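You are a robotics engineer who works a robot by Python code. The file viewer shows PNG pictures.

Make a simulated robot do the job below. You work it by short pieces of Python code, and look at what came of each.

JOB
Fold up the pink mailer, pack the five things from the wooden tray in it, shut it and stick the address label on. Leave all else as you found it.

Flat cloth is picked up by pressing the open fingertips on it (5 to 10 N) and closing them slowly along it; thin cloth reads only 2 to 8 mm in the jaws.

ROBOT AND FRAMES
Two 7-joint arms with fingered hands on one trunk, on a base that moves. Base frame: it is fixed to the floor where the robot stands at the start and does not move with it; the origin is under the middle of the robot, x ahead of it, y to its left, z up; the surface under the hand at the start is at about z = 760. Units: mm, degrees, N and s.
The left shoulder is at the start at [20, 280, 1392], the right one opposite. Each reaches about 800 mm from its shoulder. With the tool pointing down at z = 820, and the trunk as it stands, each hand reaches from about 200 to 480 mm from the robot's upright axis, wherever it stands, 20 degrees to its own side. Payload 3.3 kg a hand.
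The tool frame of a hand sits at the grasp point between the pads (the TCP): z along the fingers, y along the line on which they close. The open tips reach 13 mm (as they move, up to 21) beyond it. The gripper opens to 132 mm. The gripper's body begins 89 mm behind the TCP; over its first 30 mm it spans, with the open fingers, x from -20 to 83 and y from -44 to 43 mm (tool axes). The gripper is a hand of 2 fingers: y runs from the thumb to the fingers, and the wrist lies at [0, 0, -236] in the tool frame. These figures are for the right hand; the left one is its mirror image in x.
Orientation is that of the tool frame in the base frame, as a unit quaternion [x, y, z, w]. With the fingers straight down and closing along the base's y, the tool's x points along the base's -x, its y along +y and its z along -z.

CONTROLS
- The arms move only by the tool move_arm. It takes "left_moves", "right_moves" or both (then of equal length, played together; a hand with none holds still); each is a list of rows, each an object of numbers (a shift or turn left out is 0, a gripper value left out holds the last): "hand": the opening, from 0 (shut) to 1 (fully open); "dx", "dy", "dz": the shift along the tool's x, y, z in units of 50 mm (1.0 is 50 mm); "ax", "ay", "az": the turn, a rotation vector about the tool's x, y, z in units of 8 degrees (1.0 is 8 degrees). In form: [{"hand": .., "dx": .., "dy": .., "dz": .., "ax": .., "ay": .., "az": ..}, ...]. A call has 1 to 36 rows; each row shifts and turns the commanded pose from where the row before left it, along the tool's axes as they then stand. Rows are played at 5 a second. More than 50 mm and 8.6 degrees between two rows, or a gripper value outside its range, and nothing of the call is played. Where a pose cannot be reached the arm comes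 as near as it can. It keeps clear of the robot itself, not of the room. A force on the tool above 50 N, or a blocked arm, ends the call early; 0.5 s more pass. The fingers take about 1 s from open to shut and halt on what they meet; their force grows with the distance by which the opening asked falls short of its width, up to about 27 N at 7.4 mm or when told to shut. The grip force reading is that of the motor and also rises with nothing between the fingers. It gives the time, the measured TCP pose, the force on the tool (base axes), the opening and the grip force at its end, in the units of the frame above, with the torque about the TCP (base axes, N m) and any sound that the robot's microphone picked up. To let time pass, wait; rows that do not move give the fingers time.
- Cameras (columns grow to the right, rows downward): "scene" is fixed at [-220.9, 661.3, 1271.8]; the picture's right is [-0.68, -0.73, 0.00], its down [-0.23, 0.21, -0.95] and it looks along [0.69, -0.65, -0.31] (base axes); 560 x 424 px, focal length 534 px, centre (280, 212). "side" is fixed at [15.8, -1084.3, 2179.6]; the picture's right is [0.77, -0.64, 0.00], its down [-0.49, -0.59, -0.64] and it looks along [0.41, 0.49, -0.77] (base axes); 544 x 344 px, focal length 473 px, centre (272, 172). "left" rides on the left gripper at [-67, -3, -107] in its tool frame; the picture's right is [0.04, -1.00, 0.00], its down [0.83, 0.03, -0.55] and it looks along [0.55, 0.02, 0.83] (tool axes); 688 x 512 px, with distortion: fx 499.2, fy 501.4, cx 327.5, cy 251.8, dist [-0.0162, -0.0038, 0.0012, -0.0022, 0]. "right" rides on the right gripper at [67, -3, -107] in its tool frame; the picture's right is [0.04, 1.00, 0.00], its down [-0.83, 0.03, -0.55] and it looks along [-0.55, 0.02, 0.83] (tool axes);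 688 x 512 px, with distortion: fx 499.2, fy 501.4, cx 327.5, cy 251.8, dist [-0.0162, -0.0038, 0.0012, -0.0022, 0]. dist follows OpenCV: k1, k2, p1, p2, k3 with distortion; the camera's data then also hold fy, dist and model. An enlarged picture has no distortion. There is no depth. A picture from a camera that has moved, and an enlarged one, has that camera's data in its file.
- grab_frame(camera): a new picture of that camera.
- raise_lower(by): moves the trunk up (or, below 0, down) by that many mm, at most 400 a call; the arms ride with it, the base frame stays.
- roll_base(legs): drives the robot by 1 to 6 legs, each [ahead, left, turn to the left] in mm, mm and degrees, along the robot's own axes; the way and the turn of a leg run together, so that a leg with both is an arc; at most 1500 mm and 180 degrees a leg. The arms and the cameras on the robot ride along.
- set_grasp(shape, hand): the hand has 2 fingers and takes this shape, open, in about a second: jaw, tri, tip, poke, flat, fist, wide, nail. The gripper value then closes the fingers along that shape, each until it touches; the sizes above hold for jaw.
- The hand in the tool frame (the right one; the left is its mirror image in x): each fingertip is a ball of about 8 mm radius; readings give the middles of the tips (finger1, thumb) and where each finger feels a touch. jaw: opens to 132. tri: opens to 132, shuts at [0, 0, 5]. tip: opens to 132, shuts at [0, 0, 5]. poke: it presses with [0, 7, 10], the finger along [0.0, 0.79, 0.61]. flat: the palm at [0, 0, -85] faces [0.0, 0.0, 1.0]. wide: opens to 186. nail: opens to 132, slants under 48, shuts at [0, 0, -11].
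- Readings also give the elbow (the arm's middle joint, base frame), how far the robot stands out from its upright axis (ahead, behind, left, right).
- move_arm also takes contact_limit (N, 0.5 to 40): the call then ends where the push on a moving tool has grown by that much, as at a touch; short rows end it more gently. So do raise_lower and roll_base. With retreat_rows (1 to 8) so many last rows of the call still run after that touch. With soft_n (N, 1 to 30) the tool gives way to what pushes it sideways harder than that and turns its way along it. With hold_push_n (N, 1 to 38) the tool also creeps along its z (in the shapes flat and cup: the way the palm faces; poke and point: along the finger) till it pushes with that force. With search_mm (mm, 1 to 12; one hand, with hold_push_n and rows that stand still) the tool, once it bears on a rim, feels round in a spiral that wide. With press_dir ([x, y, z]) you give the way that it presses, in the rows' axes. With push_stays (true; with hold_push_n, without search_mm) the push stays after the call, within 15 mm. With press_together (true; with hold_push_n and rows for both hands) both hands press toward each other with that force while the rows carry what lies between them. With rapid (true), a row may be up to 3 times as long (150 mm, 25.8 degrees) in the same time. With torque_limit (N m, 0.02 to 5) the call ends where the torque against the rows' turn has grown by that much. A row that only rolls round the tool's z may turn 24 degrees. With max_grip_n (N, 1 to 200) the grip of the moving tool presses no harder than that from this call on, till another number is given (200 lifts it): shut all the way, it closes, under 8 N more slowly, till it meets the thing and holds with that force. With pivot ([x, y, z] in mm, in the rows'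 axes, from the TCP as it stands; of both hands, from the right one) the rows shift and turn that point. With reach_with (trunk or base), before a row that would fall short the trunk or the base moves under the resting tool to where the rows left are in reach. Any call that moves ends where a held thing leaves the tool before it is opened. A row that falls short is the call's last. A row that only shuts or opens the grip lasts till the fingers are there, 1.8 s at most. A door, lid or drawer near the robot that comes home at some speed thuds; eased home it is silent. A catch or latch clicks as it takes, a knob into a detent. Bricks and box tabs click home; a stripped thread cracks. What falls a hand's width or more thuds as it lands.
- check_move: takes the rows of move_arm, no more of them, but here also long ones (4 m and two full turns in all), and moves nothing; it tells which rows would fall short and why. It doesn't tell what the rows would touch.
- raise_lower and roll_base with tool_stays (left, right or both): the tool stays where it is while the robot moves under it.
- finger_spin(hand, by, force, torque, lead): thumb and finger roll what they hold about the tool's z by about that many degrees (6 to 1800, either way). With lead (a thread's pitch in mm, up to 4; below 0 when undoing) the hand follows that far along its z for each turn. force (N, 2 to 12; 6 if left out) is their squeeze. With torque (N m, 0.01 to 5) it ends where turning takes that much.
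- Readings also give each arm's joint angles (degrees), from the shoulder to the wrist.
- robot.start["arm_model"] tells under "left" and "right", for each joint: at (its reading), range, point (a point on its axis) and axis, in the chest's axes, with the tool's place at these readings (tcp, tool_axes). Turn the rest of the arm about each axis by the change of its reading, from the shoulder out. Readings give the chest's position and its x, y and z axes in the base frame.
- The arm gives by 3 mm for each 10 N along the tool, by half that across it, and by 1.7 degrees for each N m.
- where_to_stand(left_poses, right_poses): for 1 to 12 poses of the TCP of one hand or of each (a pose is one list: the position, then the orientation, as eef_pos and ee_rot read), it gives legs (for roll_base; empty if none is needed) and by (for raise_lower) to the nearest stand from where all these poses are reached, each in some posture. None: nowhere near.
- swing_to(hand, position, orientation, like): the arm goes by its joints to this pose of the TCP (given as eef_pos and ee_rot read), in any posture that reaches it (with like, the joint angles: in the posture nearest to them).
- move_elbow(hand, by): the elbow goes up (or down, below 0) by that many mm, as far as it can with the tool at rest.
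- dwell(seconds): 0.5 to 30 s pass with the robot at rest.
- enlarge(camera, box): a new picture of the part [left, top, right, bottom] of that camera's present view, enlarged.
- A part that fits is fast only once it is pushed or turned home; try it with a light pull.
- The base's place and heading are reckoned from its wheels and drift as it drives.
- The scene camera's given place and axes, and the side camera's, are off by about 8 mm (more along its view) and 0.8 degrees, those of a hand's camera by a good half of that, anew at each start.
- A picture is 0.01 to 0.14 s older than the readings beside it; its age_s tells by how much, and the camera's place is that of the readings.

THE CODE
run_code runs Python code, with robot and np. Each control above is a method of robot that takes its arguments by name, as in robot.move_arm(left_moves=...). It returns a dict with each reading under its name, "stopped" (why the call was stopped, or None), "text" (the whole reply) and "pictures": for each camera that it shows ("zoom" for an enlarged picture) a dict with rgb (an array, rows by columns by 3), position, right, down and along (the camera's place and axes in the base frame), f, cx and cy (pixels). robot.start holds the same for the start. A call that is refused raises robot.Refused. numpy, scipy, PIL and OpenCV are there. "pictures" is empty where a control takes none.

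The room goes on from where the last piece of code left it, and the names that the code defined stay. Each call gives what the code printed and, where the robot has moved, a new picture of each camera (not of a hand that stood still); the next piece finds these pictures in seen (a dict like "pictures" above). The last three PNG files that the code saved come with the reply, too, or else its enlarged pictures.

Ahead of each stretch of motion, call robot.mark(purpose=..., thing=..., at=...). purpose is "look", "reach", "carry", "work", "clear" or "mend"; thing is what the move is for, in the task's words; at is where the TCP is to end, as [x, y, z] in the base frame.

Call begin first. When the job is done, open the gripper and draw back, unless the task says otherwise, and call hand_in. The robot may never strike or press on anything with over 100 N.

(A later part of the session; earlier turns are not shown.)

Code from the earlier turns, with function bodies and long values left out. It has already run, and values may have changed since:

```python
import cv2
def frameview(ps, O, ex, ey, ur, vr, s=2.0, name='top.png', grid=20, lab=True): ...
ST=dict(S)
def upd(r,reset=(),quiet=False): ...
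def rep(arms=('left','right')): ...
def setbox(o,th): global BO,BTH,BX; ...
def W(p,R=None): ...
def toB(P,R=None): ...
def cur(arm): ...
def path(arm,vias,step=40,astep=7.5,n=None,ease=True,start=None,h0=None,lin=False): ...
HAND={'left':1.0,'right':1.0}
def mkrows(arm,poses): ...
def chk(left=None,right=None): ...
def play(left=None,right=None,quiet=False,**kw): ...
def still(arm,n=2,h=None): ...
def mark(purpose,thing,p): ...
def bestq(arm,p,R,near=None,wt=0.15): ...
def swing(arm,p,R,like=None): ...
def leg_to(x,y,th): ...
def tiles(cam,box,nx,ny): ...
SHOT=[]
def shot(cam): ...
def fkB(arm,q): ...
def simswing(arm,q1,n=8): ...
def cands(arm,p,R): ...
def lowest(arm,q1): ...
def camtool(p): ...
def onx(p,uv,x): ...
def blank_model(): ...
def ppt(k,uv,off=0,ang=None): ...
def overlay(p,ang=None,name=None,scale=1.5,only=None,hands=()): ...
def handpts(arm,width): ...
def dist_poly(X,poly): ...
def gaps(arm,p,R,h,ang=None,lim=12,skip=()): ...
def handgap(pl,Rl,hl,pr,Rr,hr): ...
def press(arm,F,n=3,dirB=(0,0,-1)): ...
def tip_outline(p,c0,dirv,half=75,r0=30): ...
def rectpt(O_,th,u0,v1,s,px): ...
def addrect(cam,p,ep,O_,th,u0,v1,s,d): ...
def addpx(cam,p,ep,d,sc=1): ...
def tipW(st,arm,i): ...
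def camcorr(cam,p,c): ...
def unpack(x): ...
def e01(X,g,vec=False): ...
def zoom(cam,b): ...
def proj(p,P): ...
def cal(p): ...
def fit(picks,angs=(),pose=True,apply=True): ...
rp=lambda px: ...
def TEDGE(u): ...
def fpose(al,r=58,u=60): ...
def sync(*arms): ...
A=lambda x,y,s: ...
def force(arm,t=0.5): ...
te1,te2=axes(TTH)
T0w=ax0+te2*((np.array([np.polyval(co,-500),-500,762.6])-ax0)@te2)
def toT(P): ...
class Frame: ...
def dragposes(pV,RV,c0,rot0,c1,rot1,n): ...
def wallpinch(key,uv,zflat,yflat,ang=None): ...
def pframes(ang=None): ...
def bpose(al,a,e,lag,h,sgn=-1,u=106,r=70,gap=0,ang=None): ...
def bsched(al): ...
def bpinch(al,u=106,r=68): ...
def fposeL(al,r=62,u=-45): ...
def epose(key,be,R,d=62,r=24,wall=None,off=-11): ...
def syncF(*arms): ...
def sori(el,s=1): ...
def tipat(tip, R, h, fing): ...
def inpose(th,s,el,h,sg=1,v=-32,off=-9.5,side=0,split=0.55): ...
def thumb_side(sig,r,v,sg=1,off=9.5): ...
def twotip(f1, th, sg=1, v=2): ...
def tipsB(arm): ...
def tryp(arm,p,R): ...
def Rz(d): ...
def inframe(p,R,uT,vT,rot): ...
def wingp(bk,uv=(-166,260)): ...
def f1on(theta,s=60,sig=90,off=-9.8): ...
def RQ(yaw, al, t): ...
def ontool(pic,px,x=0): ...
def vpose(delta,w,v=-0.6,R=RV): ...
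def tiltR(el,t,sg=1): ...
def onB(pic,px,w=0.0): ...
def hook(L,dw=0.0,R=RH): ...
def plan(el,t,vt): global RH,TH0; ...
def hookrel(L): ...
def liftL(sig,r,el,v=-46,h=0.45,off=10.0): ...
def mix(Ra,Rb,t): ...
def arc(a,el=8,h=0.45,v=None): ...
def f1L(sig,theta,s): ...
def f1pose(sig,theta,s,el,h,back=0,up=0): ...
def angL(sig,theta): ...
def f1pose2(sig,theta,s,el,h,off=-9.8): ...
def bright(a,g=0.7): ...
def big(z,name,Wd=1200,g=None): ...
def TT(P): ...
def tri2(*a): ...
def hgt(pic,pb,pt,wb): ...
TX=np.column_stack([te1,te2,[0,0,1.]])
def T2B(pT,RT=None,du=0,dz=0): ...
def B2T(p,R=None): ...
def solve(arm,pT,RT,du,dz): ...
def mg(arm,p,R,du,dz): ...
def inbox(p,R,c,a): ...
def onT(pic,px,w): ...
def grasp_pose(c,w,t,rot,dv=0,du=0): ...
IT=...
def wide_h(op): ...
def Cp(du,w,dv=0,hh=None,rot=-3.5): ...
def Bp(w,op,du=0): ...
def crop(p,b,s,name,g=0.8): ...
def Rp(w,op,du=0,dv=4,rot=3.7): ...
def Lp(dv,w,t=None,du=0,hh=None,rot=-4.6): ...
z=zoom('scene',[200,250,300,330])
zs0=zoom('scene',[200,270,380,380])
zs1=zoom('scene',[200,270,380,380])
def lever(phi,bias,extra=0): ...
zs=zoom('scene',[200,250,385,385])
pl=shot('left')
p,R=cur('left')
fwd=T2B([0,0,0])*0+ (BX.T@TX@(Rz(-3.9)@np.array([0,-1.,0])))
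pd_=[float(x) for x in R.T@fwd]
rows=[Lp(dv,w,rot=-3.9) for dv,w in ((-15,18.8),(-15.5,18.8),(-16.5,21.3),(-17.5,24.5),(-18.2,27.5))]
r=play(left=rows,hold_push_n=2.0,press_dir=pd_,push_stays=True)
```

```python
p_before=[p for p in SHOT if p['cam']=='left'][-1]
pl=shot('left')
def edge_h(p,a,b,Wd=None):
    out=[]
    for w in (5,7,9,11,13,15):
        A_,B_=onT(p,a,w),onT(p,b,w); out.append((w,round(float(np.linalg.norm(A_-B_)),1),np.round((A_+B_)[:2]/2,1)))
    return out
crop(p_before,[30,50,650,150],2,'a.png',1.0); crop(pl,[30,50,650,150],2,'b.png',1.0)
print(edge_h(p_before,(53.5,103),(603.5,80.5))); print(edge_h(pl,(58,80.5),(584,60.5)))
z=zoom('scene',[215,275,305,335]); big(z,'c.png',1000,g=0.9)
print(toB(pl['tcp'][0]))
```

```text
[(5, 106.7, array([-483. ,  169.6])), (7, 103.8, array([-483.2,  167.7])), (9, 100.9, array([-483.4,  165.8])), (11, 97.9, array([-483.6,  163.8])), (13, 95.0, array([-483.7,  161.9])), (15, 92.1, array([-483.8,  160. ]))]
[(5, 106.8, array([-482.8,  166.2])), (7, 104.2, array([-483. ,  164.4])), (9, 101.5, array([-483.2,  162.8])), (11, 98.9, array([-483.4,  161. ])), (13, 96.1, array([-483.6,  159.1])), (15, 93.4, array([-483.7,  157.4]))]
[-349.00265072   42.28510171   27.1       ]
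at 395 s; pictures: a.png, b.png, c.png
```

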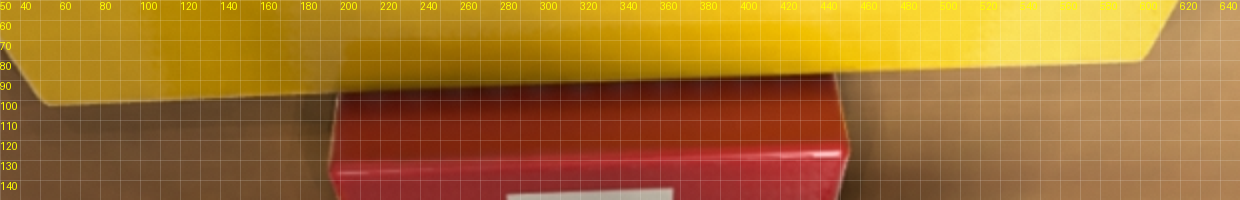

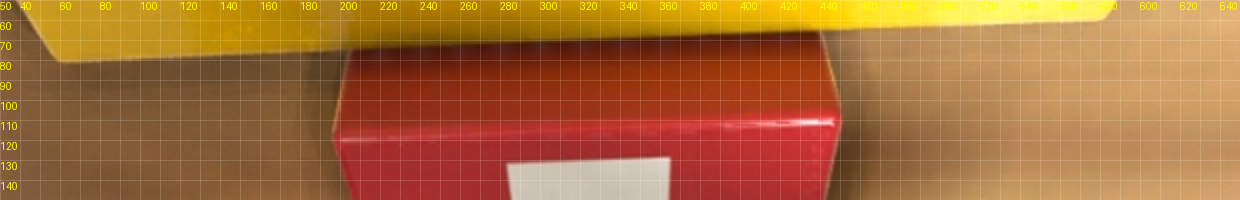

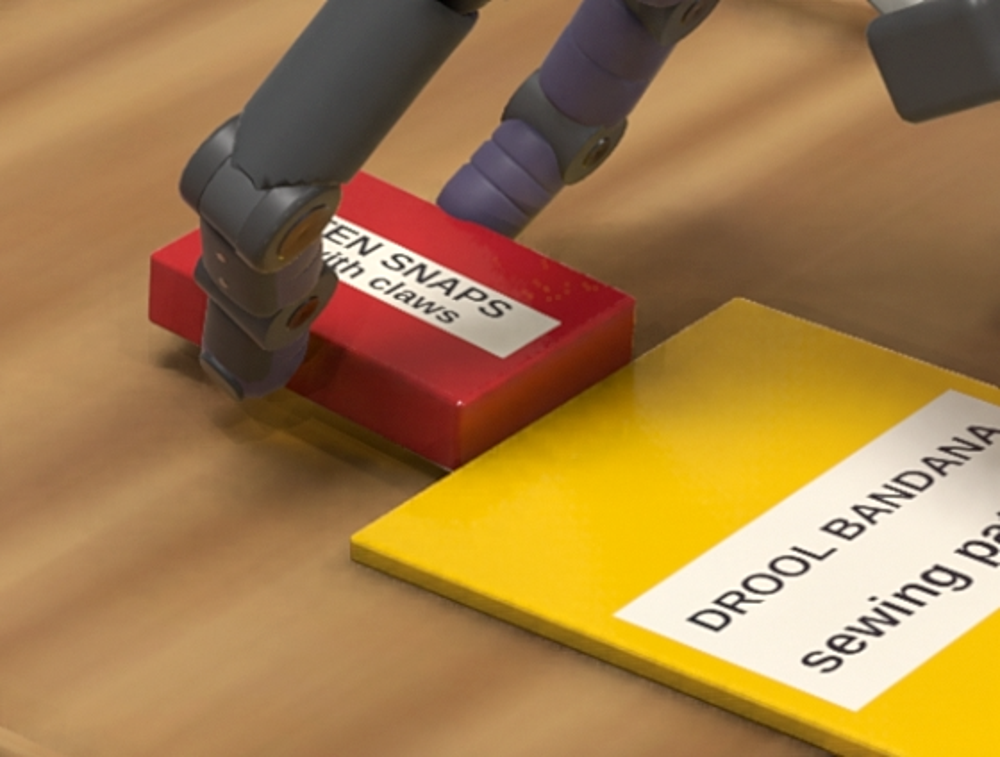

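```python
from scipy.optimize import least_squares
from scipy.spatial.transform import Rotation as Rot
def fitrect(p,pxs,Wd,Ln,c0):
    q=cal(p); loc=np.array([[Wd/2,-Ln/2,0],[-Wd/2,-Ln/2,0],[Wd/2,Ln/2,0],[-Wd/2,Ln/2,0]])
    def f(x):
        P=(Rot.from_rotvec(x[3:]).apply(loc)+x[:3])@TX.T+T0w
        return (proj(q,P)-np.array(pxs)).ravel()
    s=least_squares(f,np.r_[c0,0,0,-0.07]); Rr=Rot.from_rotvec(s.x[3:])
    return s.x[:3],Rr,np.round(s.fun,1)
for p,px in ((p_before,[(194,135),(455,124),(255,291),(411,286)]),(pl,[(196.5,119),(450,108),(255,297.5),(412,292.5)])):
    c,Rr,e=fitrect(p,px,46.3,68.6,[-482,200,16]); print(np.round(c,1),np.round(Rr.as_euler('xyz',degrees=True),1),e,'nose bottom',np.round(c+Rr.apply([0,-34.3,-12]),1))
print(robot.dwell(seconds=0.5)['text'][:420])
```

```text
[-480.2  201.3   17.1] [ 0.2 -0.2 -4. ] [-0.1 -0.3  0.1  0.2  0.4  0.4 -0.2 -0.3] nose bottom [-482.6  167.1    4.9]
[-481.3  197.3   23. ] [ 5.3  0.  -3.7] [-0.2 -0.3  0.1  0.2  0.5  0.3 -0.4 -0.2] nose bottom [-483.4  164.3    7.8]
time: 395.6
left_eef_pos: [485.3, 63.5, 790.4]
left_ee_rot: [0.967, 0.084, 0.24, -0.022]
left_contact_force: [0.7, 1.1, 0.7]
left_mean force: [0.49, 0.49, -0.18]
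left_still pressing with: 2
left_moment: [0.03, -0.07, 0.01]
left_width: 43.3
left_grasp_force: 10.5
left_shape: wide
left_fingertips: [[-0.1, 28.8, 5.3], [0.2, -30.5, 4.9]]
left_touch: [[0.0, 24.2, 4.5], [-0.2, -24.5, 4.9]]
left_joint angles: [98.8, 72.3, -
at 396 s; pictures: scene, side
```

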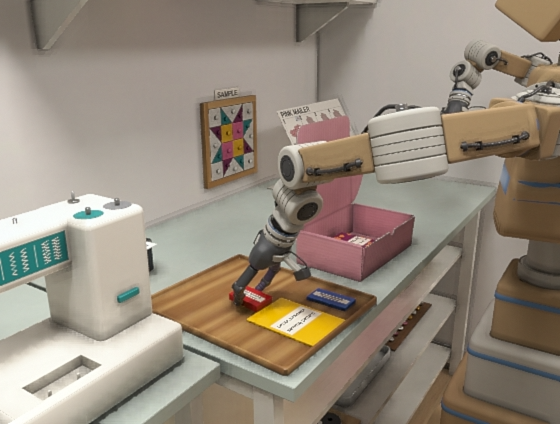

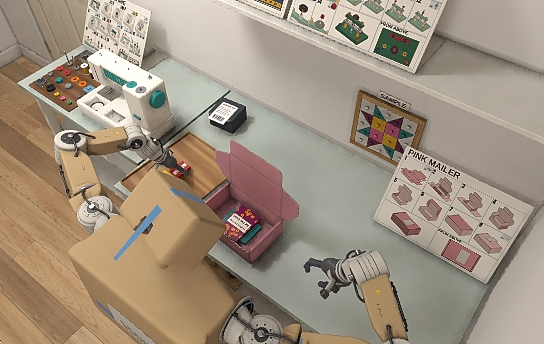

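```python
z=zoom('scene',[240,290,280,320]); big(z,'c.png',1000,g=0.9)
pl2=shot('left'); crop(pl2,[150,30,500,150],3,'b.png',1.0)
```

```text
at 396 s; pictures: c.png, b.png
```

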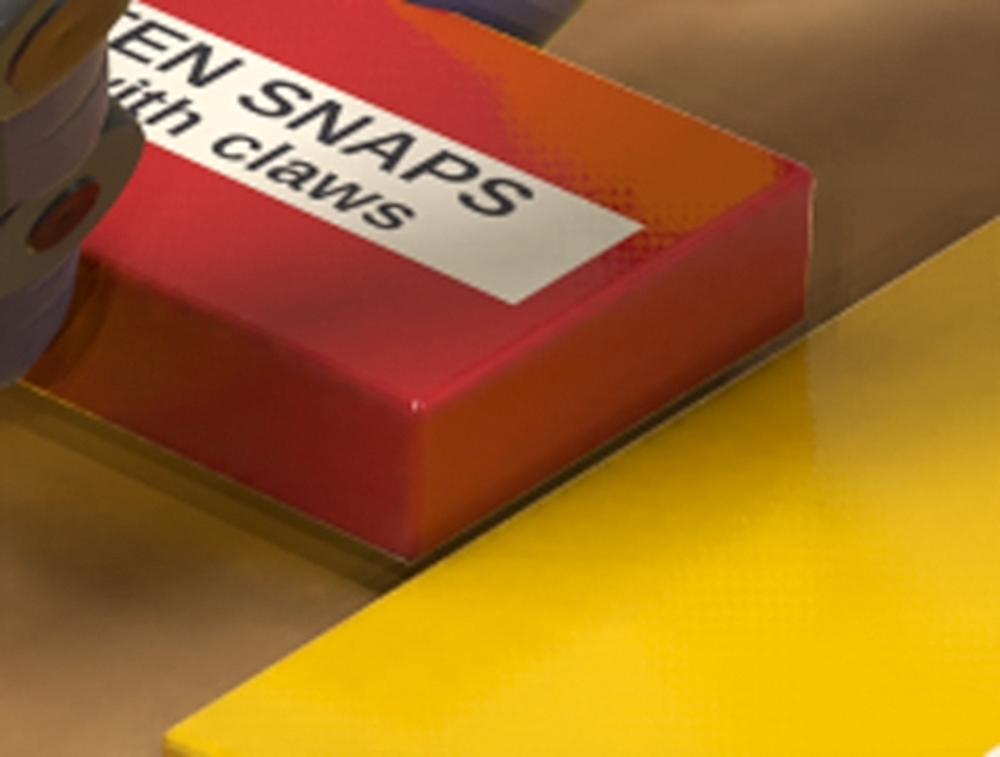

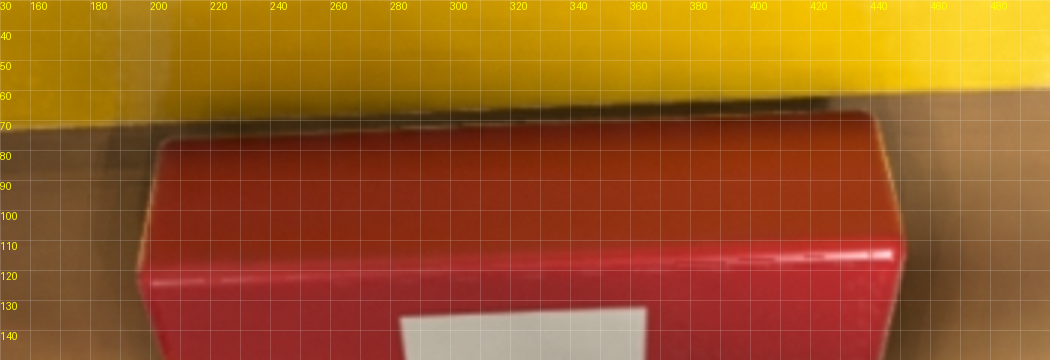

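```python
zs3=zoom('scene',[200,250,385,385])
def rect(z,w,ur,vr,s=6):
    return np.array(frameview([cal(z)],T0w+[0,0,w],te1,te2,ur,vr,s,None,0)).astype(np.float32)
def shift(z1,z2,w,ur,vr,s=6):
    a=rect(z1,w,ur,vr,s).mean(2); b=rect(z2,w,ur,vr,s).mean(2)
    win=cv2.createHanningWindow(a.shape[::-1],cv2.CV_32F)
    Wm=np.eye(2,3,dtype=np.float32)
    (dx,dy),_=cv2.phaseCorrelate(a,b,win); Wm[:,2]=dx,dy
    try: _,Wm=cv2.findTransformECC(cv2.GaussianBlur(a,(0,0),2),cv2.GaussianBlur(b,(0,0),2),Wm,cv2.MOTION_TRANSLATION)
    except Exception as e: pass
    return np.round([Wm[0,2]/s,-Wm[1,2]/s],2)
for nm,(za,zb) in dict(s0_s1=(zs0,zs1),s1_s=(zs1,zs),s_s3=(zs,zs3)).items():
    print(nm,'blue',shift(za,zb,12.3,(-425,-350),(25,140)),'pattern',shift(za,zb,7.3,(-555,-432),(55,150)),'corner',shift(za,zb,12.3,(-645,-600),(5,55)))
```

```text
s0_s1 blue [ 0.04 -1.39] pattern [-0.71 -9.55] corner [-0.12 -0.82]
s1_s blue [ -0.24 -25.8 ] pattern [ 0.33 -6.77] corner [ 0.29 -0.79]
s_s3 blue [ 0.02 -2.34] pattern [-0.1  -2.52] corner [-0.2  -0.76]
at 396 s; pictures: 806_zoom.png
```

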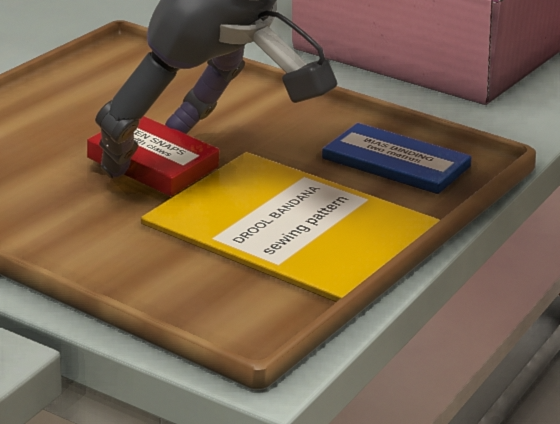

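```python
sync('left'); print(B2T(cur('left')[0]))
mark('mend','sewing pattern',Lp(-15,18.6)[0])
r=play(left=[Lp(-15,25.5,rot=-3.9),Lp(-14,20.5,rot=-3.9),Lp(-14,18.3,rot=-3.9),Lp(-14.5,18.2,rot=-3.9)]); rep(['left'])
hb=wide_h(24)
r=play(left=[Lp(-15,18.5,rot=-3.9)]*3,max_grip_n=26); rep(['left']); print(ST['left_touch'],ST['left_fingertips'])
pl=shot('left'); crop(pl,[30,40,650,310],2,'a.png',1.0)
```

```text
[-476.45123255  201.19637141   27.1       ]
left joints allow a turn about the tool's z of: [190.0, -160.0]
left t 396.6 box [-350.3   46.6   18.4] cmd-meas [ 0.6 -0.6 -0.2] ang 0.2 F [-1.2  1.   2.6] w 43.3 g 9.7 q [  97   71 -113   98  -45  -11   18]
left joints allow a turn about the tool's z of: [190.0, -160.0]
left t 397.3 box [-350.1   46.4   18. ] cmd-meas [ 0.4 -0.9  0.5] ang 0.3 F [-1.3  0.7  2.4] w 42.4 g 25.9 q [  97   72 -113   98  -45  -11   18]
[[0.2, 24.2, 4.7], [-0.2, -23.5, 4.1]] [[-0.1, 28.8, 5.3], [0.4, -28.8, 4.1]]
at 397 s; pictures: scene, left, side, a.png
```

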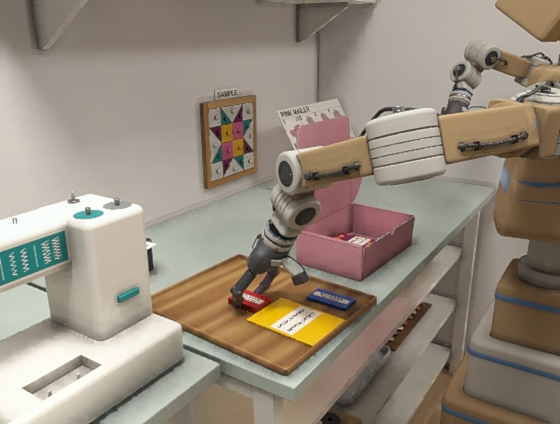

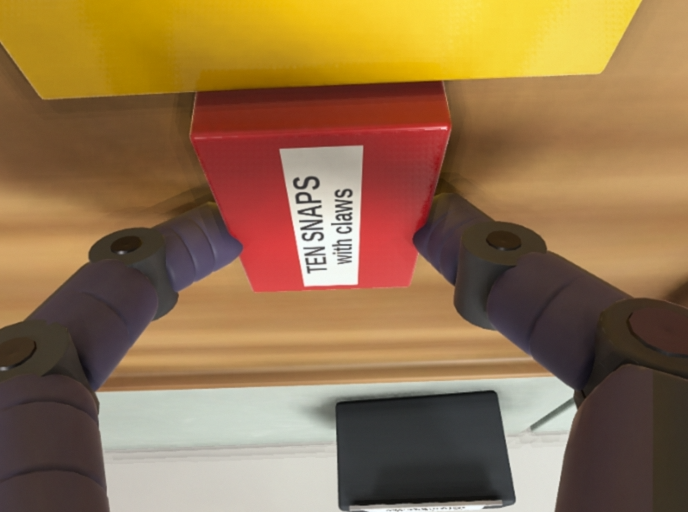

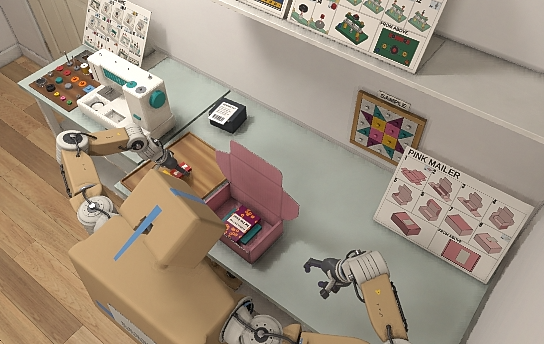

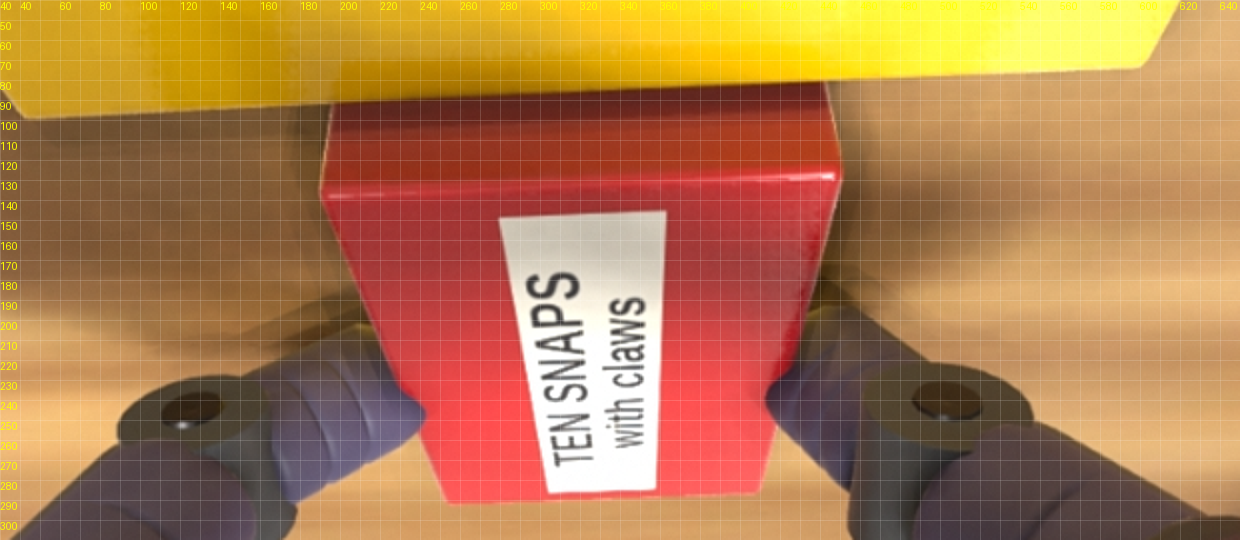

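```python
rows=[Lp(dv,w,rot=-3.9) for dv,w in ((-16.8,18.6),(-17.6,18.8),(-18.3,20.8),(-19.0,23.8),(-19.6,27.0))]
mark('work','sewing pattern',rows[-1][0])
r=play(left=rows,hold_push_n=2.0,press_dir=pd_,push_stays=True); rep(['left'])
pl=shot('left'); crop(pl,[30,40,650,310],2,'a.png',1.0)
z=zoom('scene',[230,280,290,325]); big(z,'c.png',1000,g=0.9)
```

```text
left joints allow a turn about the tool's z of: [190.0, -150.0]
left t 398.7 box [-350.4   41.    26.1] cmd-meas [0. 0. 0.] ang 0.0 F [-0.4 -0.3  0.4] w 42.6 g 26.6 q [  98   73 -112  100  -46  -11   18]
at 399 s; pictures: scene, left, side, a.png, c.png
```

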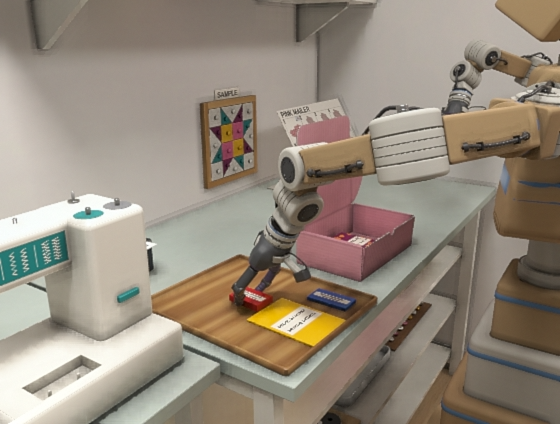

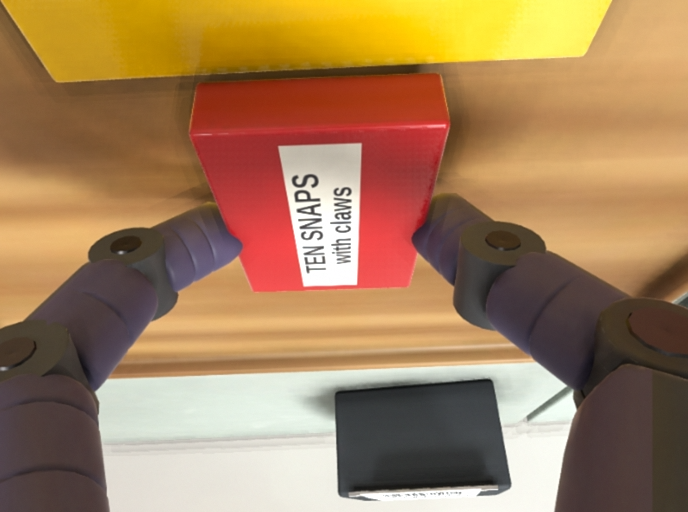

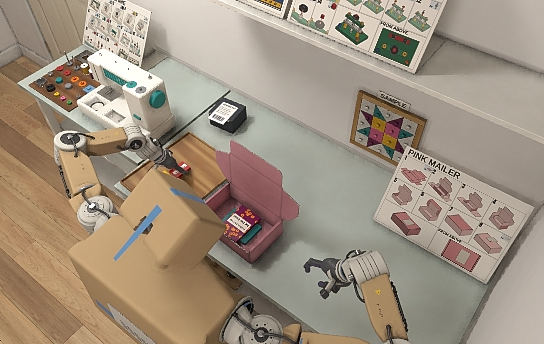

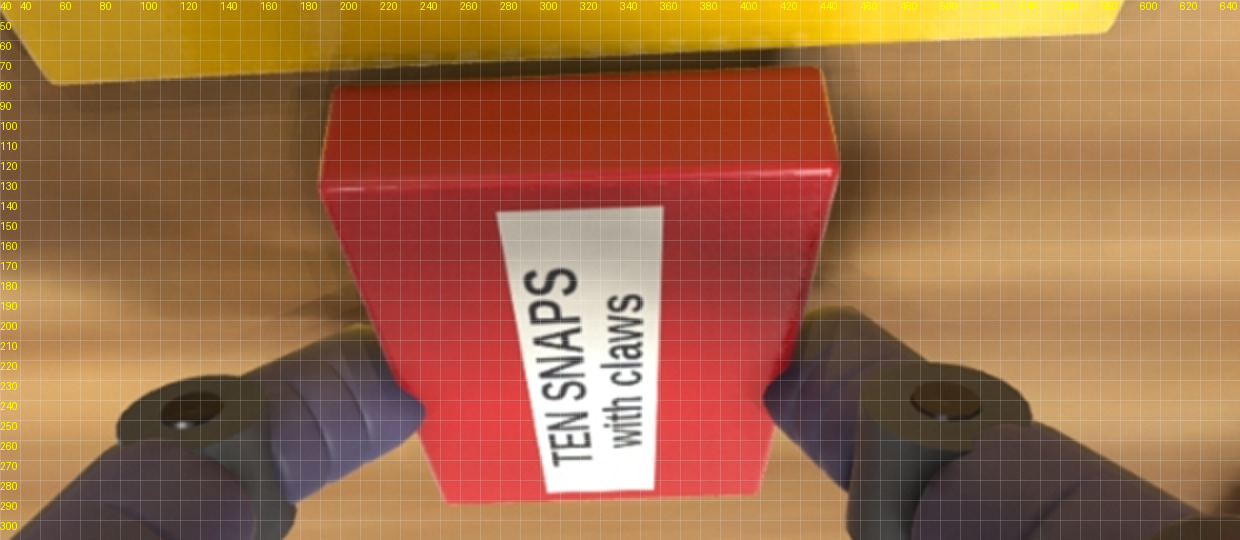

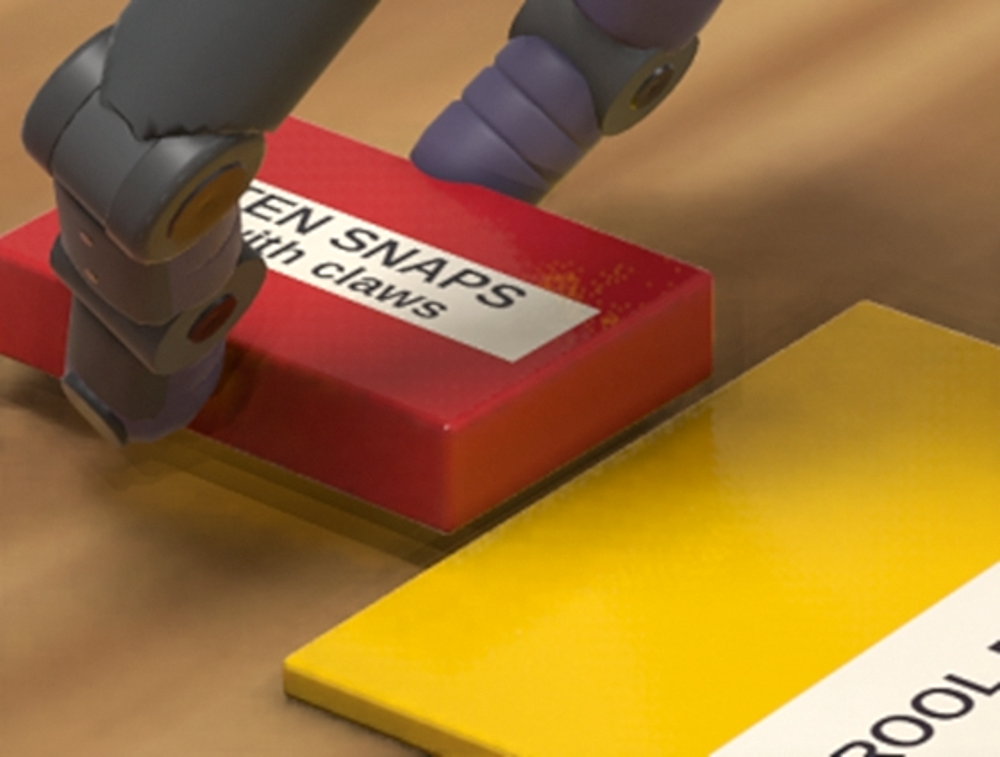

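```python
zs4=zoom('scene',[200,250,385,385])
print('blue',shift(zs3,zs4,12.3,(-425,-350),(25,140)),'pattern',shift(zs3,zs4,7.3,(-555,-432),(55,150)))
print(edge_h(pl,(55,82),(586,56.5))[1])
c,Rr,e=fitrect(pl,[(190.5,134),(449.5,124),(254,291.5),(409,286.5)],46.3,68.6,[-482,200,16]); print(np.round(c,1),np.round(Rr.as_euler('xyz',degrees=True),1),e,'nose bottom',np.round(c+Rr.apply([0,-34.3,-12]),1))
p0_=[p for p in SHOT if p['cam']=='left'][-2]
print(edge_h(p0_,(41,99),(602.5,74))[1])
c,Rr,e=fitrect(p0_,[(191.5,137),(451.5,126.5),(254.5,292),(410,286.5)],46.3,68.6,[-482,200,16]); print(np.round(c,1),np.round(Rr.as_euler('xyz',degrees=True),1),e,'nose bottom',np.round(c+Rr.apply([0,-34.3,-12]),1))
```

```text
blue [-0.03 -0.93] pattern [-0.08 -1.11]
(7, 105.0, array([-482.8,  165.2]))
[-480.3  198.1   24.1] [ 0.8  0.5 -4.2] [-0.  0.  0. -0.  0. -0. -0.  0.] nose bottom [-482.9  164.1   11.6]
(7, 104.0, array([-483.8,  166. ]))
[-481.3  201.8   16.6] [ 0.   0.1 -4.2] [-0.1  0.   0.1 -0.   0.2 -0.  -0.2  0.1] nose bottom [-483.8  167.6    4.6]
at 399 s; pictures: 815_zoom.png
```

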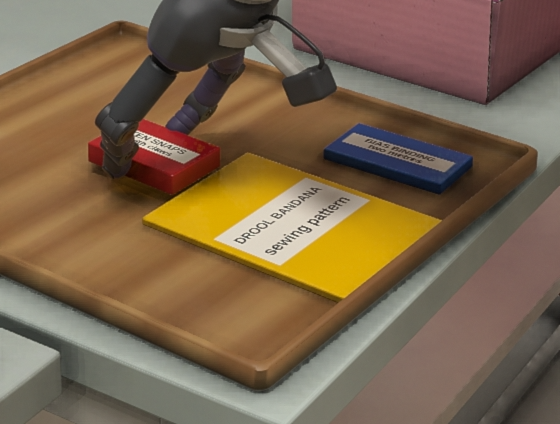

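```python
sync('left')
cPL=np.array([-531.6,168.2])   # pattern's back-left corner, hand coordinates
def Qp(du,dv,w,t=28,rot=-3.9,hh=None): return grasp_pose(cPL,w,t,rot,dv=dv,du=du)+(hb if hh is None else hh,)
rows=path('left',[Qp(30,30,28),Qp(-18,21,26.5),Qp(-27,18.5,21.5)],step=26)
mark('carry','snaps (as a prop for the sewing pattern)',Qp(-27,18.5,18.5)[0])
r=play(left=rows+[Qp(-27,18.5,19.2),Qp(-27,18.5,18.6)]); rep(['left'])
pl=shot('left'); frameview([cal(pl)],T0w+[0,0,7],te1,te2,(-620,-480),(130,240),6,'a.png',10)
```

```text
left joints allow a turn about the tool's z of: [180.0, -170.0]
left t 400.9 box [-429.    27.5   18.3] cmd-meas [-0.2 -1.3  0.3] ang 0.4 F [ 0.3 -0.1 -0.1] w 42.6 g 25.9 q [  96   78 -112   86  -44    0    4]
at 401 s; pictures: scene, left, side, a.png
```

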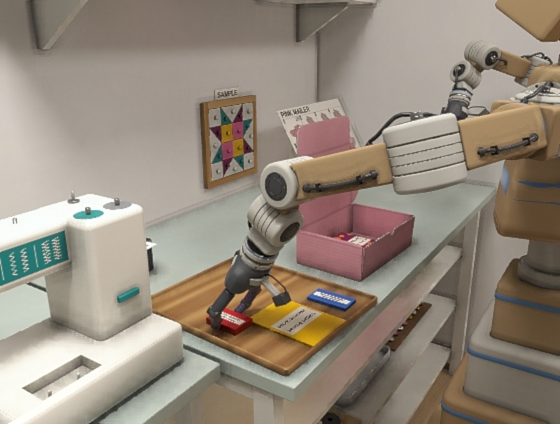

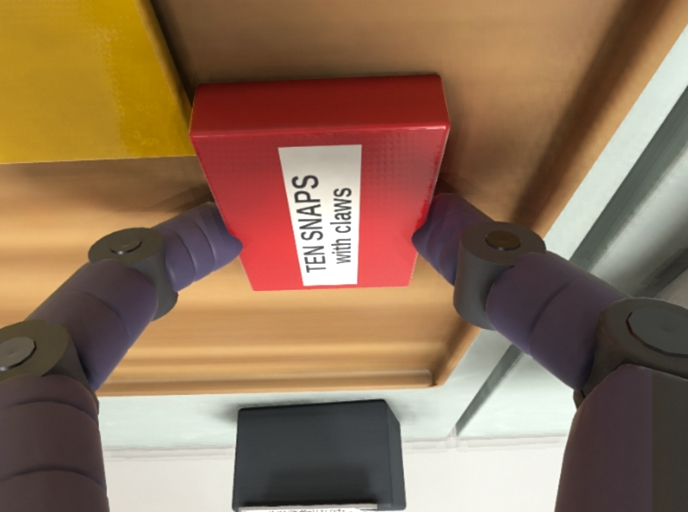

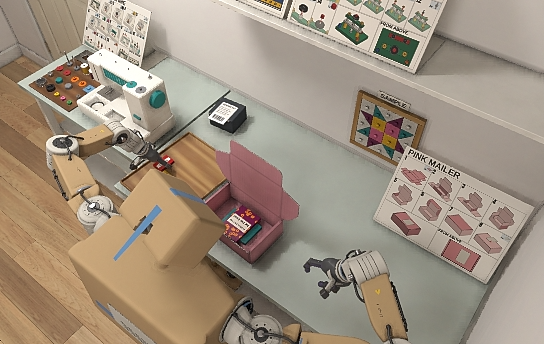

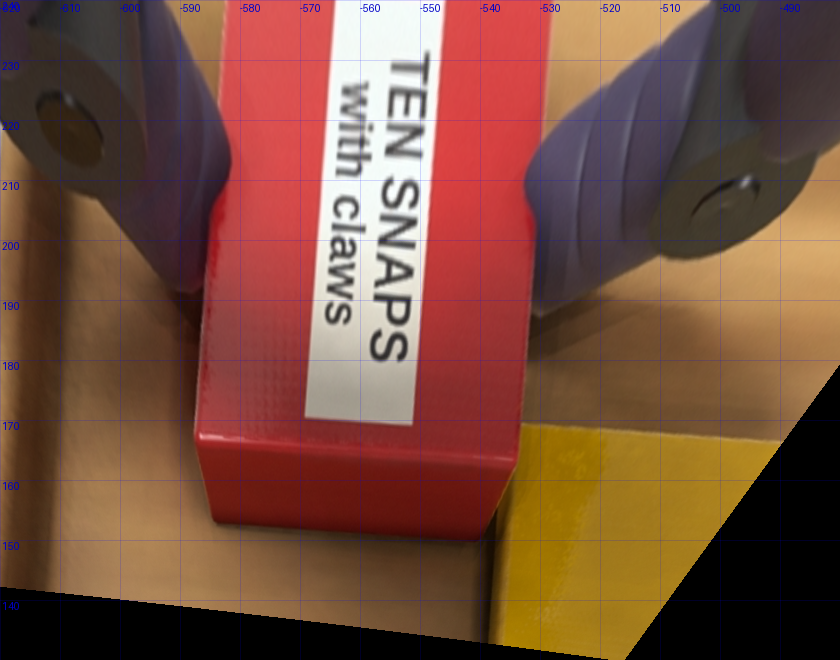

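```python
cBl=np.array([-382.0,74.0]); tb=4
p0,R0=cur('left')
mark('clear','snaps',p0+[0,0,20])
rows=[(p0,R0,wide_h(50)),(p0+[0,0,3],R0,wide_h(53)),(p0+[1,0,20],R0,wide_h(54))]
r=play(left=rows); rep(['left'])
pN=grasp_pose(cBl,45,tb,-1,dv=-21)
rows=path('left',[(p0+[30,-22,36],mix(R0,pN[1],0.2),wide_h(70)),(pN[0]+[-30,25,8],mix(R0,pN[1],0.85),wide_h(115)),(pN[0],pN[1],wide_h(130))],step=38)
mark('reach','bias binding',pN[0])
r=play(left=rows); rep(['left'])
r=robot.set_grasp(shape='nail',hand='left'); upd(r); HAND['left']=1.0; rep(['left']); print(ST['left_fingertips'])
pl=shot('left'); frameview([cal(pl)],T0w+[0,0,12.3],te1,te2,(-470,-310),(-10,140),5,'a.png',10)
```

```text
left joints allow a turn about the tool's z of: [180.0, -170.0]
left t 402.4 box [-427.7   26.9   40.5] cmd-meas [-0.6 -0.6 -1.9] ang 0.4 F [-0.6  0.2  0.9] w 53.6 g 0.0 q [  99   79 -110   88  -48    0    4]
left joints allow a turn about the tool's z of: [230.0, -110.0]
left t 404.6 box [-250.  -100.3   47. ] cmd-meas [ 1.2 -1.6 -2. ] ang 0.5 F [-0.   0.5  0. ] w 130.6 g 0.1 q [ 110   65 -115  126  -76   -2   58]
left t 405.5 box [-249.7 -100.1   47. ] cmd-meas [ 0.9 -1.7 -2. ] ang 0.5 F [0.  0.6 1.1] w 132.0 g 0.1 q [ 110   65 -115  126  -76   -2   58]
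[[0.3, 73.7, 4.7], [0.4, -75.7, 4.9]]
at 406 s; pictures: scene, left, side, a.png
```

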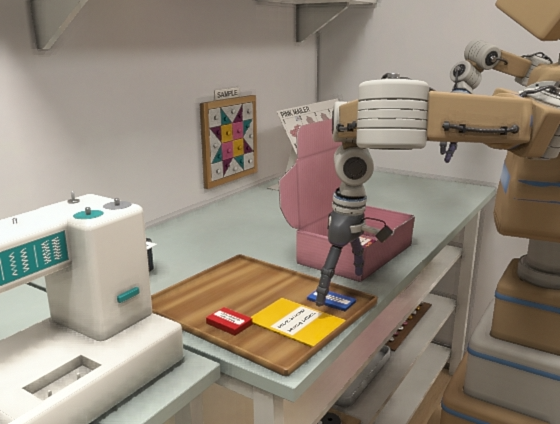

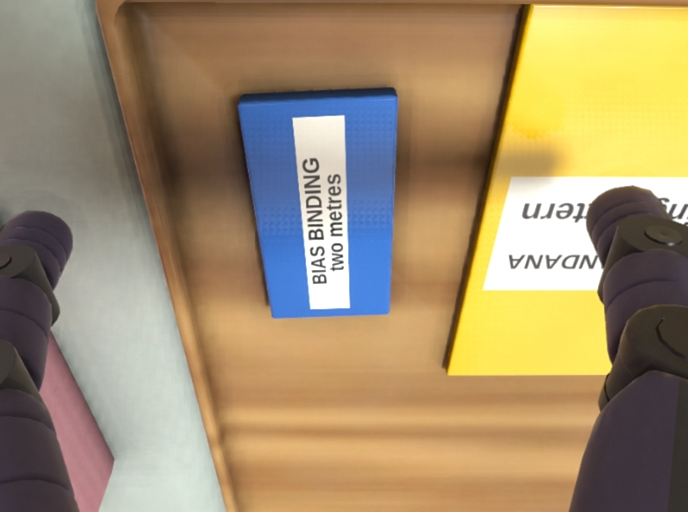

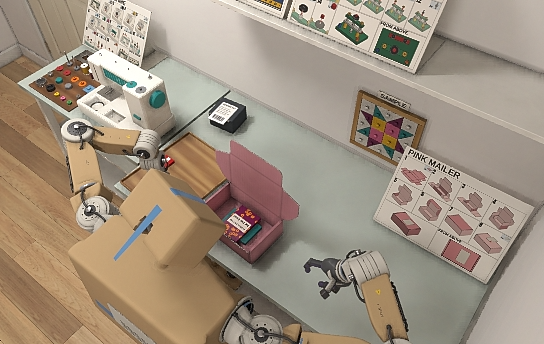

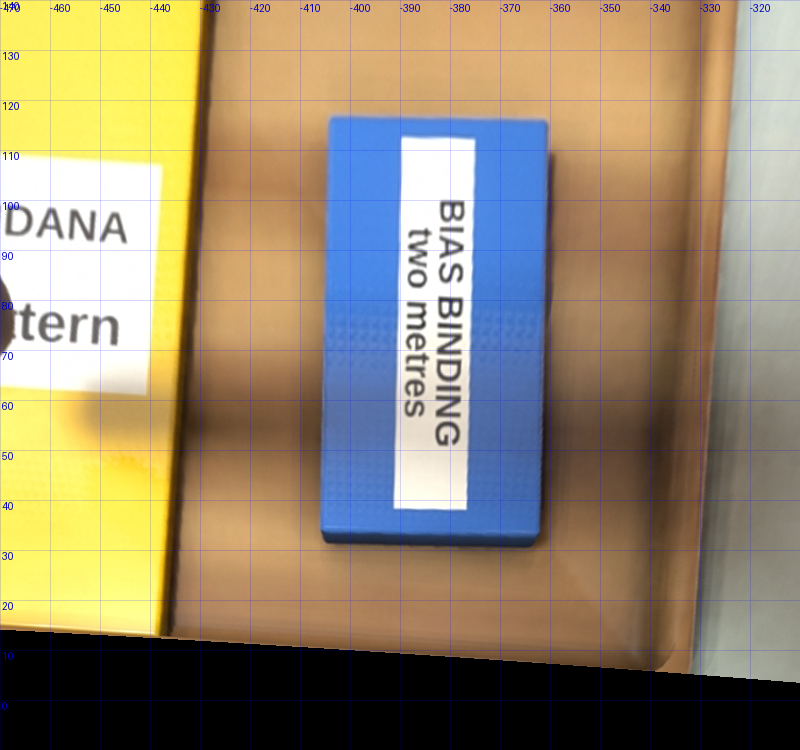

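```python
cBl=np.array([-380.2,75.0])
def Bp(w,op,du=0,dv=-21,t=None): return grasp_pose(cBl,w,tb if t is None else t,-1.2,dv=dv,du=du)+(op/132.,)
rows=[Bp(43,110),Bp(39,85),Bp(35,60),Bp(32,49),Bp(30,49)]
r=play(left=rows,max_grip_n=8); rep(['left']); print(ST['left_fingertips'],[B2T(t) for t in tipsB('left')])
pl=shot('left'); big(pl,'a.png',900,g=0.8)
z=zoom('scene',[300,255,370,320]); big(z,'c.png',900,g=0.7)
```

```text
left joints allow a turn about the tool's z of: [230.0, -110.0]
left t 407.0 box [-247.3  -97.6   31. ] cmd-meas [ 0.1 -3.2 -1. ] ang 0.2 F [ 0.5 -0.6  0.6] w 62.6 g 0.1 q [ 107   64 -115  125  -74   -5   57]
[[0.2, 35.3, -5.2], [0.4, -44.3, 2.8]] [array([-345.3691487 ,   56.22940905,   36.3       ]), array([-424.82938528,   58.83916069,   28.1       ])]
at 407 s; pictures: scene, left, side, a.png, c.png
```

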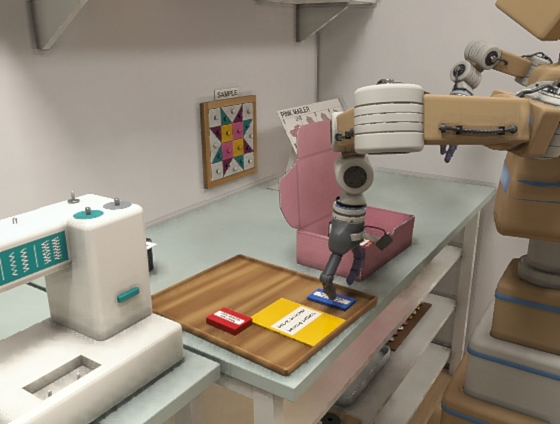

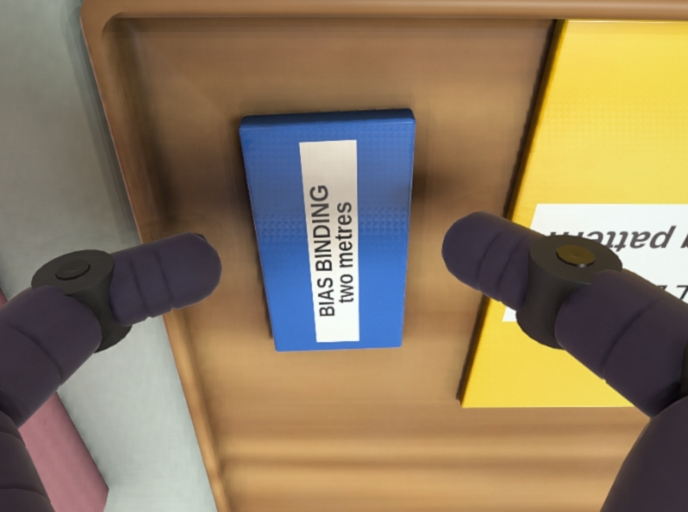

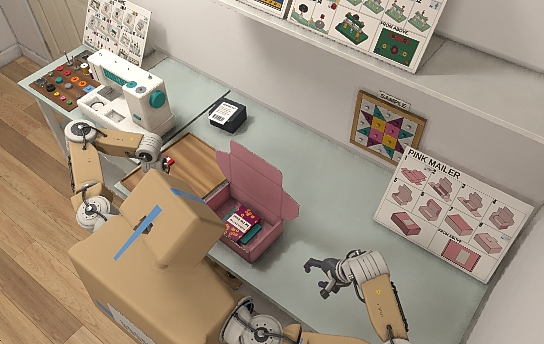

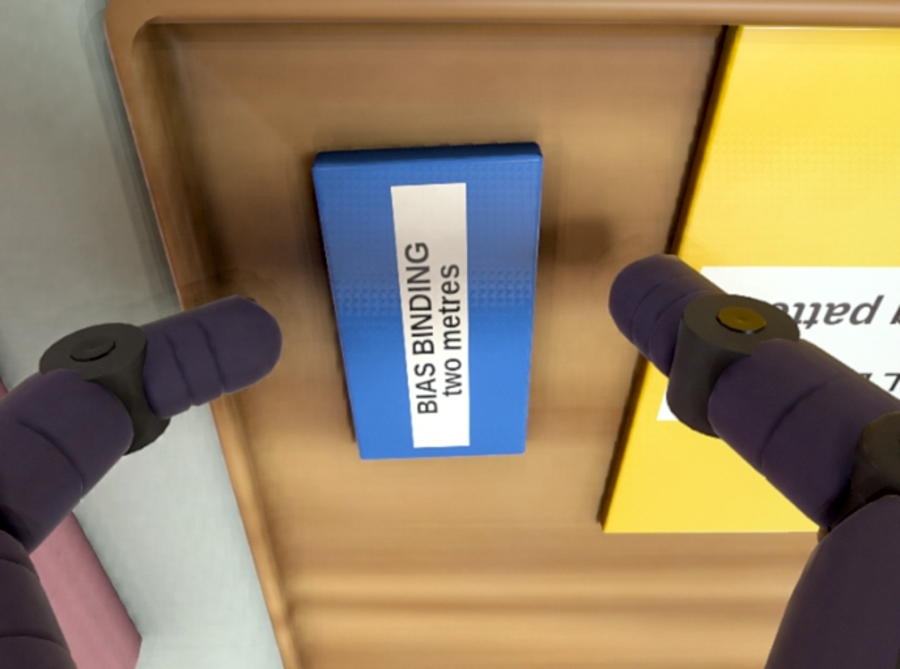

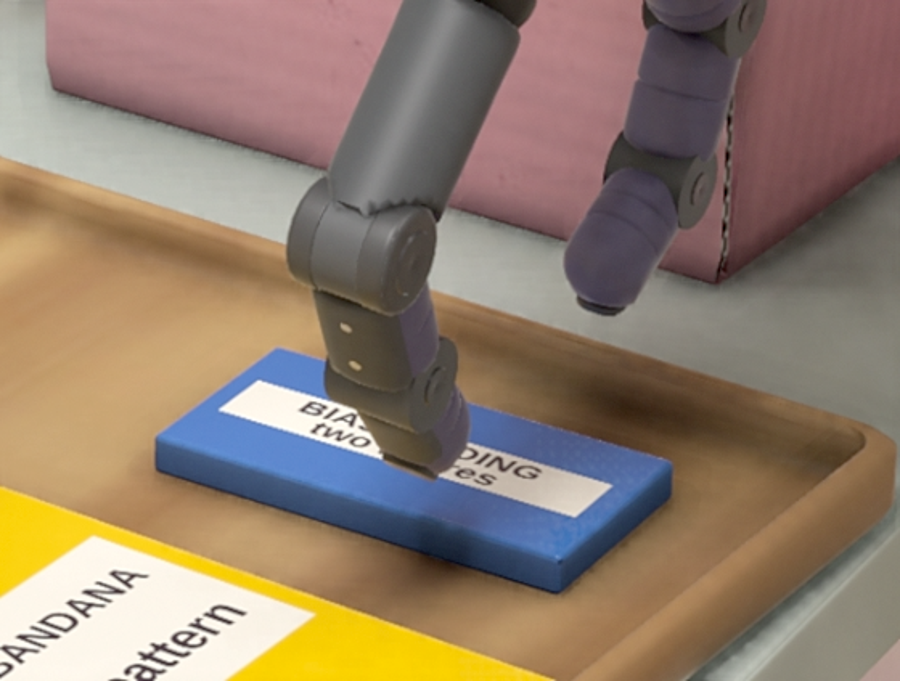

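```python
r=robot.dwell(seconds=0.5); upd(r); rep(['left']); print(ST['left_fingertips'],[B2T(t) for t in tipsB('left')])
pl=shot('left'); big(pl,'a.png',900,g=0.7)
z=zoom('scene',[305,270,350,305]); big(z,'c.png',900,g=0.7)
```

```text
left t 407.9 box [-247.1  -97.5   31.2] cmd-meas [-0.  -3.3 -1.2] ang 0.4 F [-0.8  0.1 -0.5] w 48.3 g 0.0 q [ 107   64 -115  125  -74   -5   57]
[[0.2, 30.9, -11.3], [0.4, -33.5, -10.0]] [array([-349.68207179,   56.00874091,   42.6       ]), array([-414.05955758,   57.8900498 ,   41.        ])]
at 408 s; pictures: scene, left, side, a.png, c.png
```

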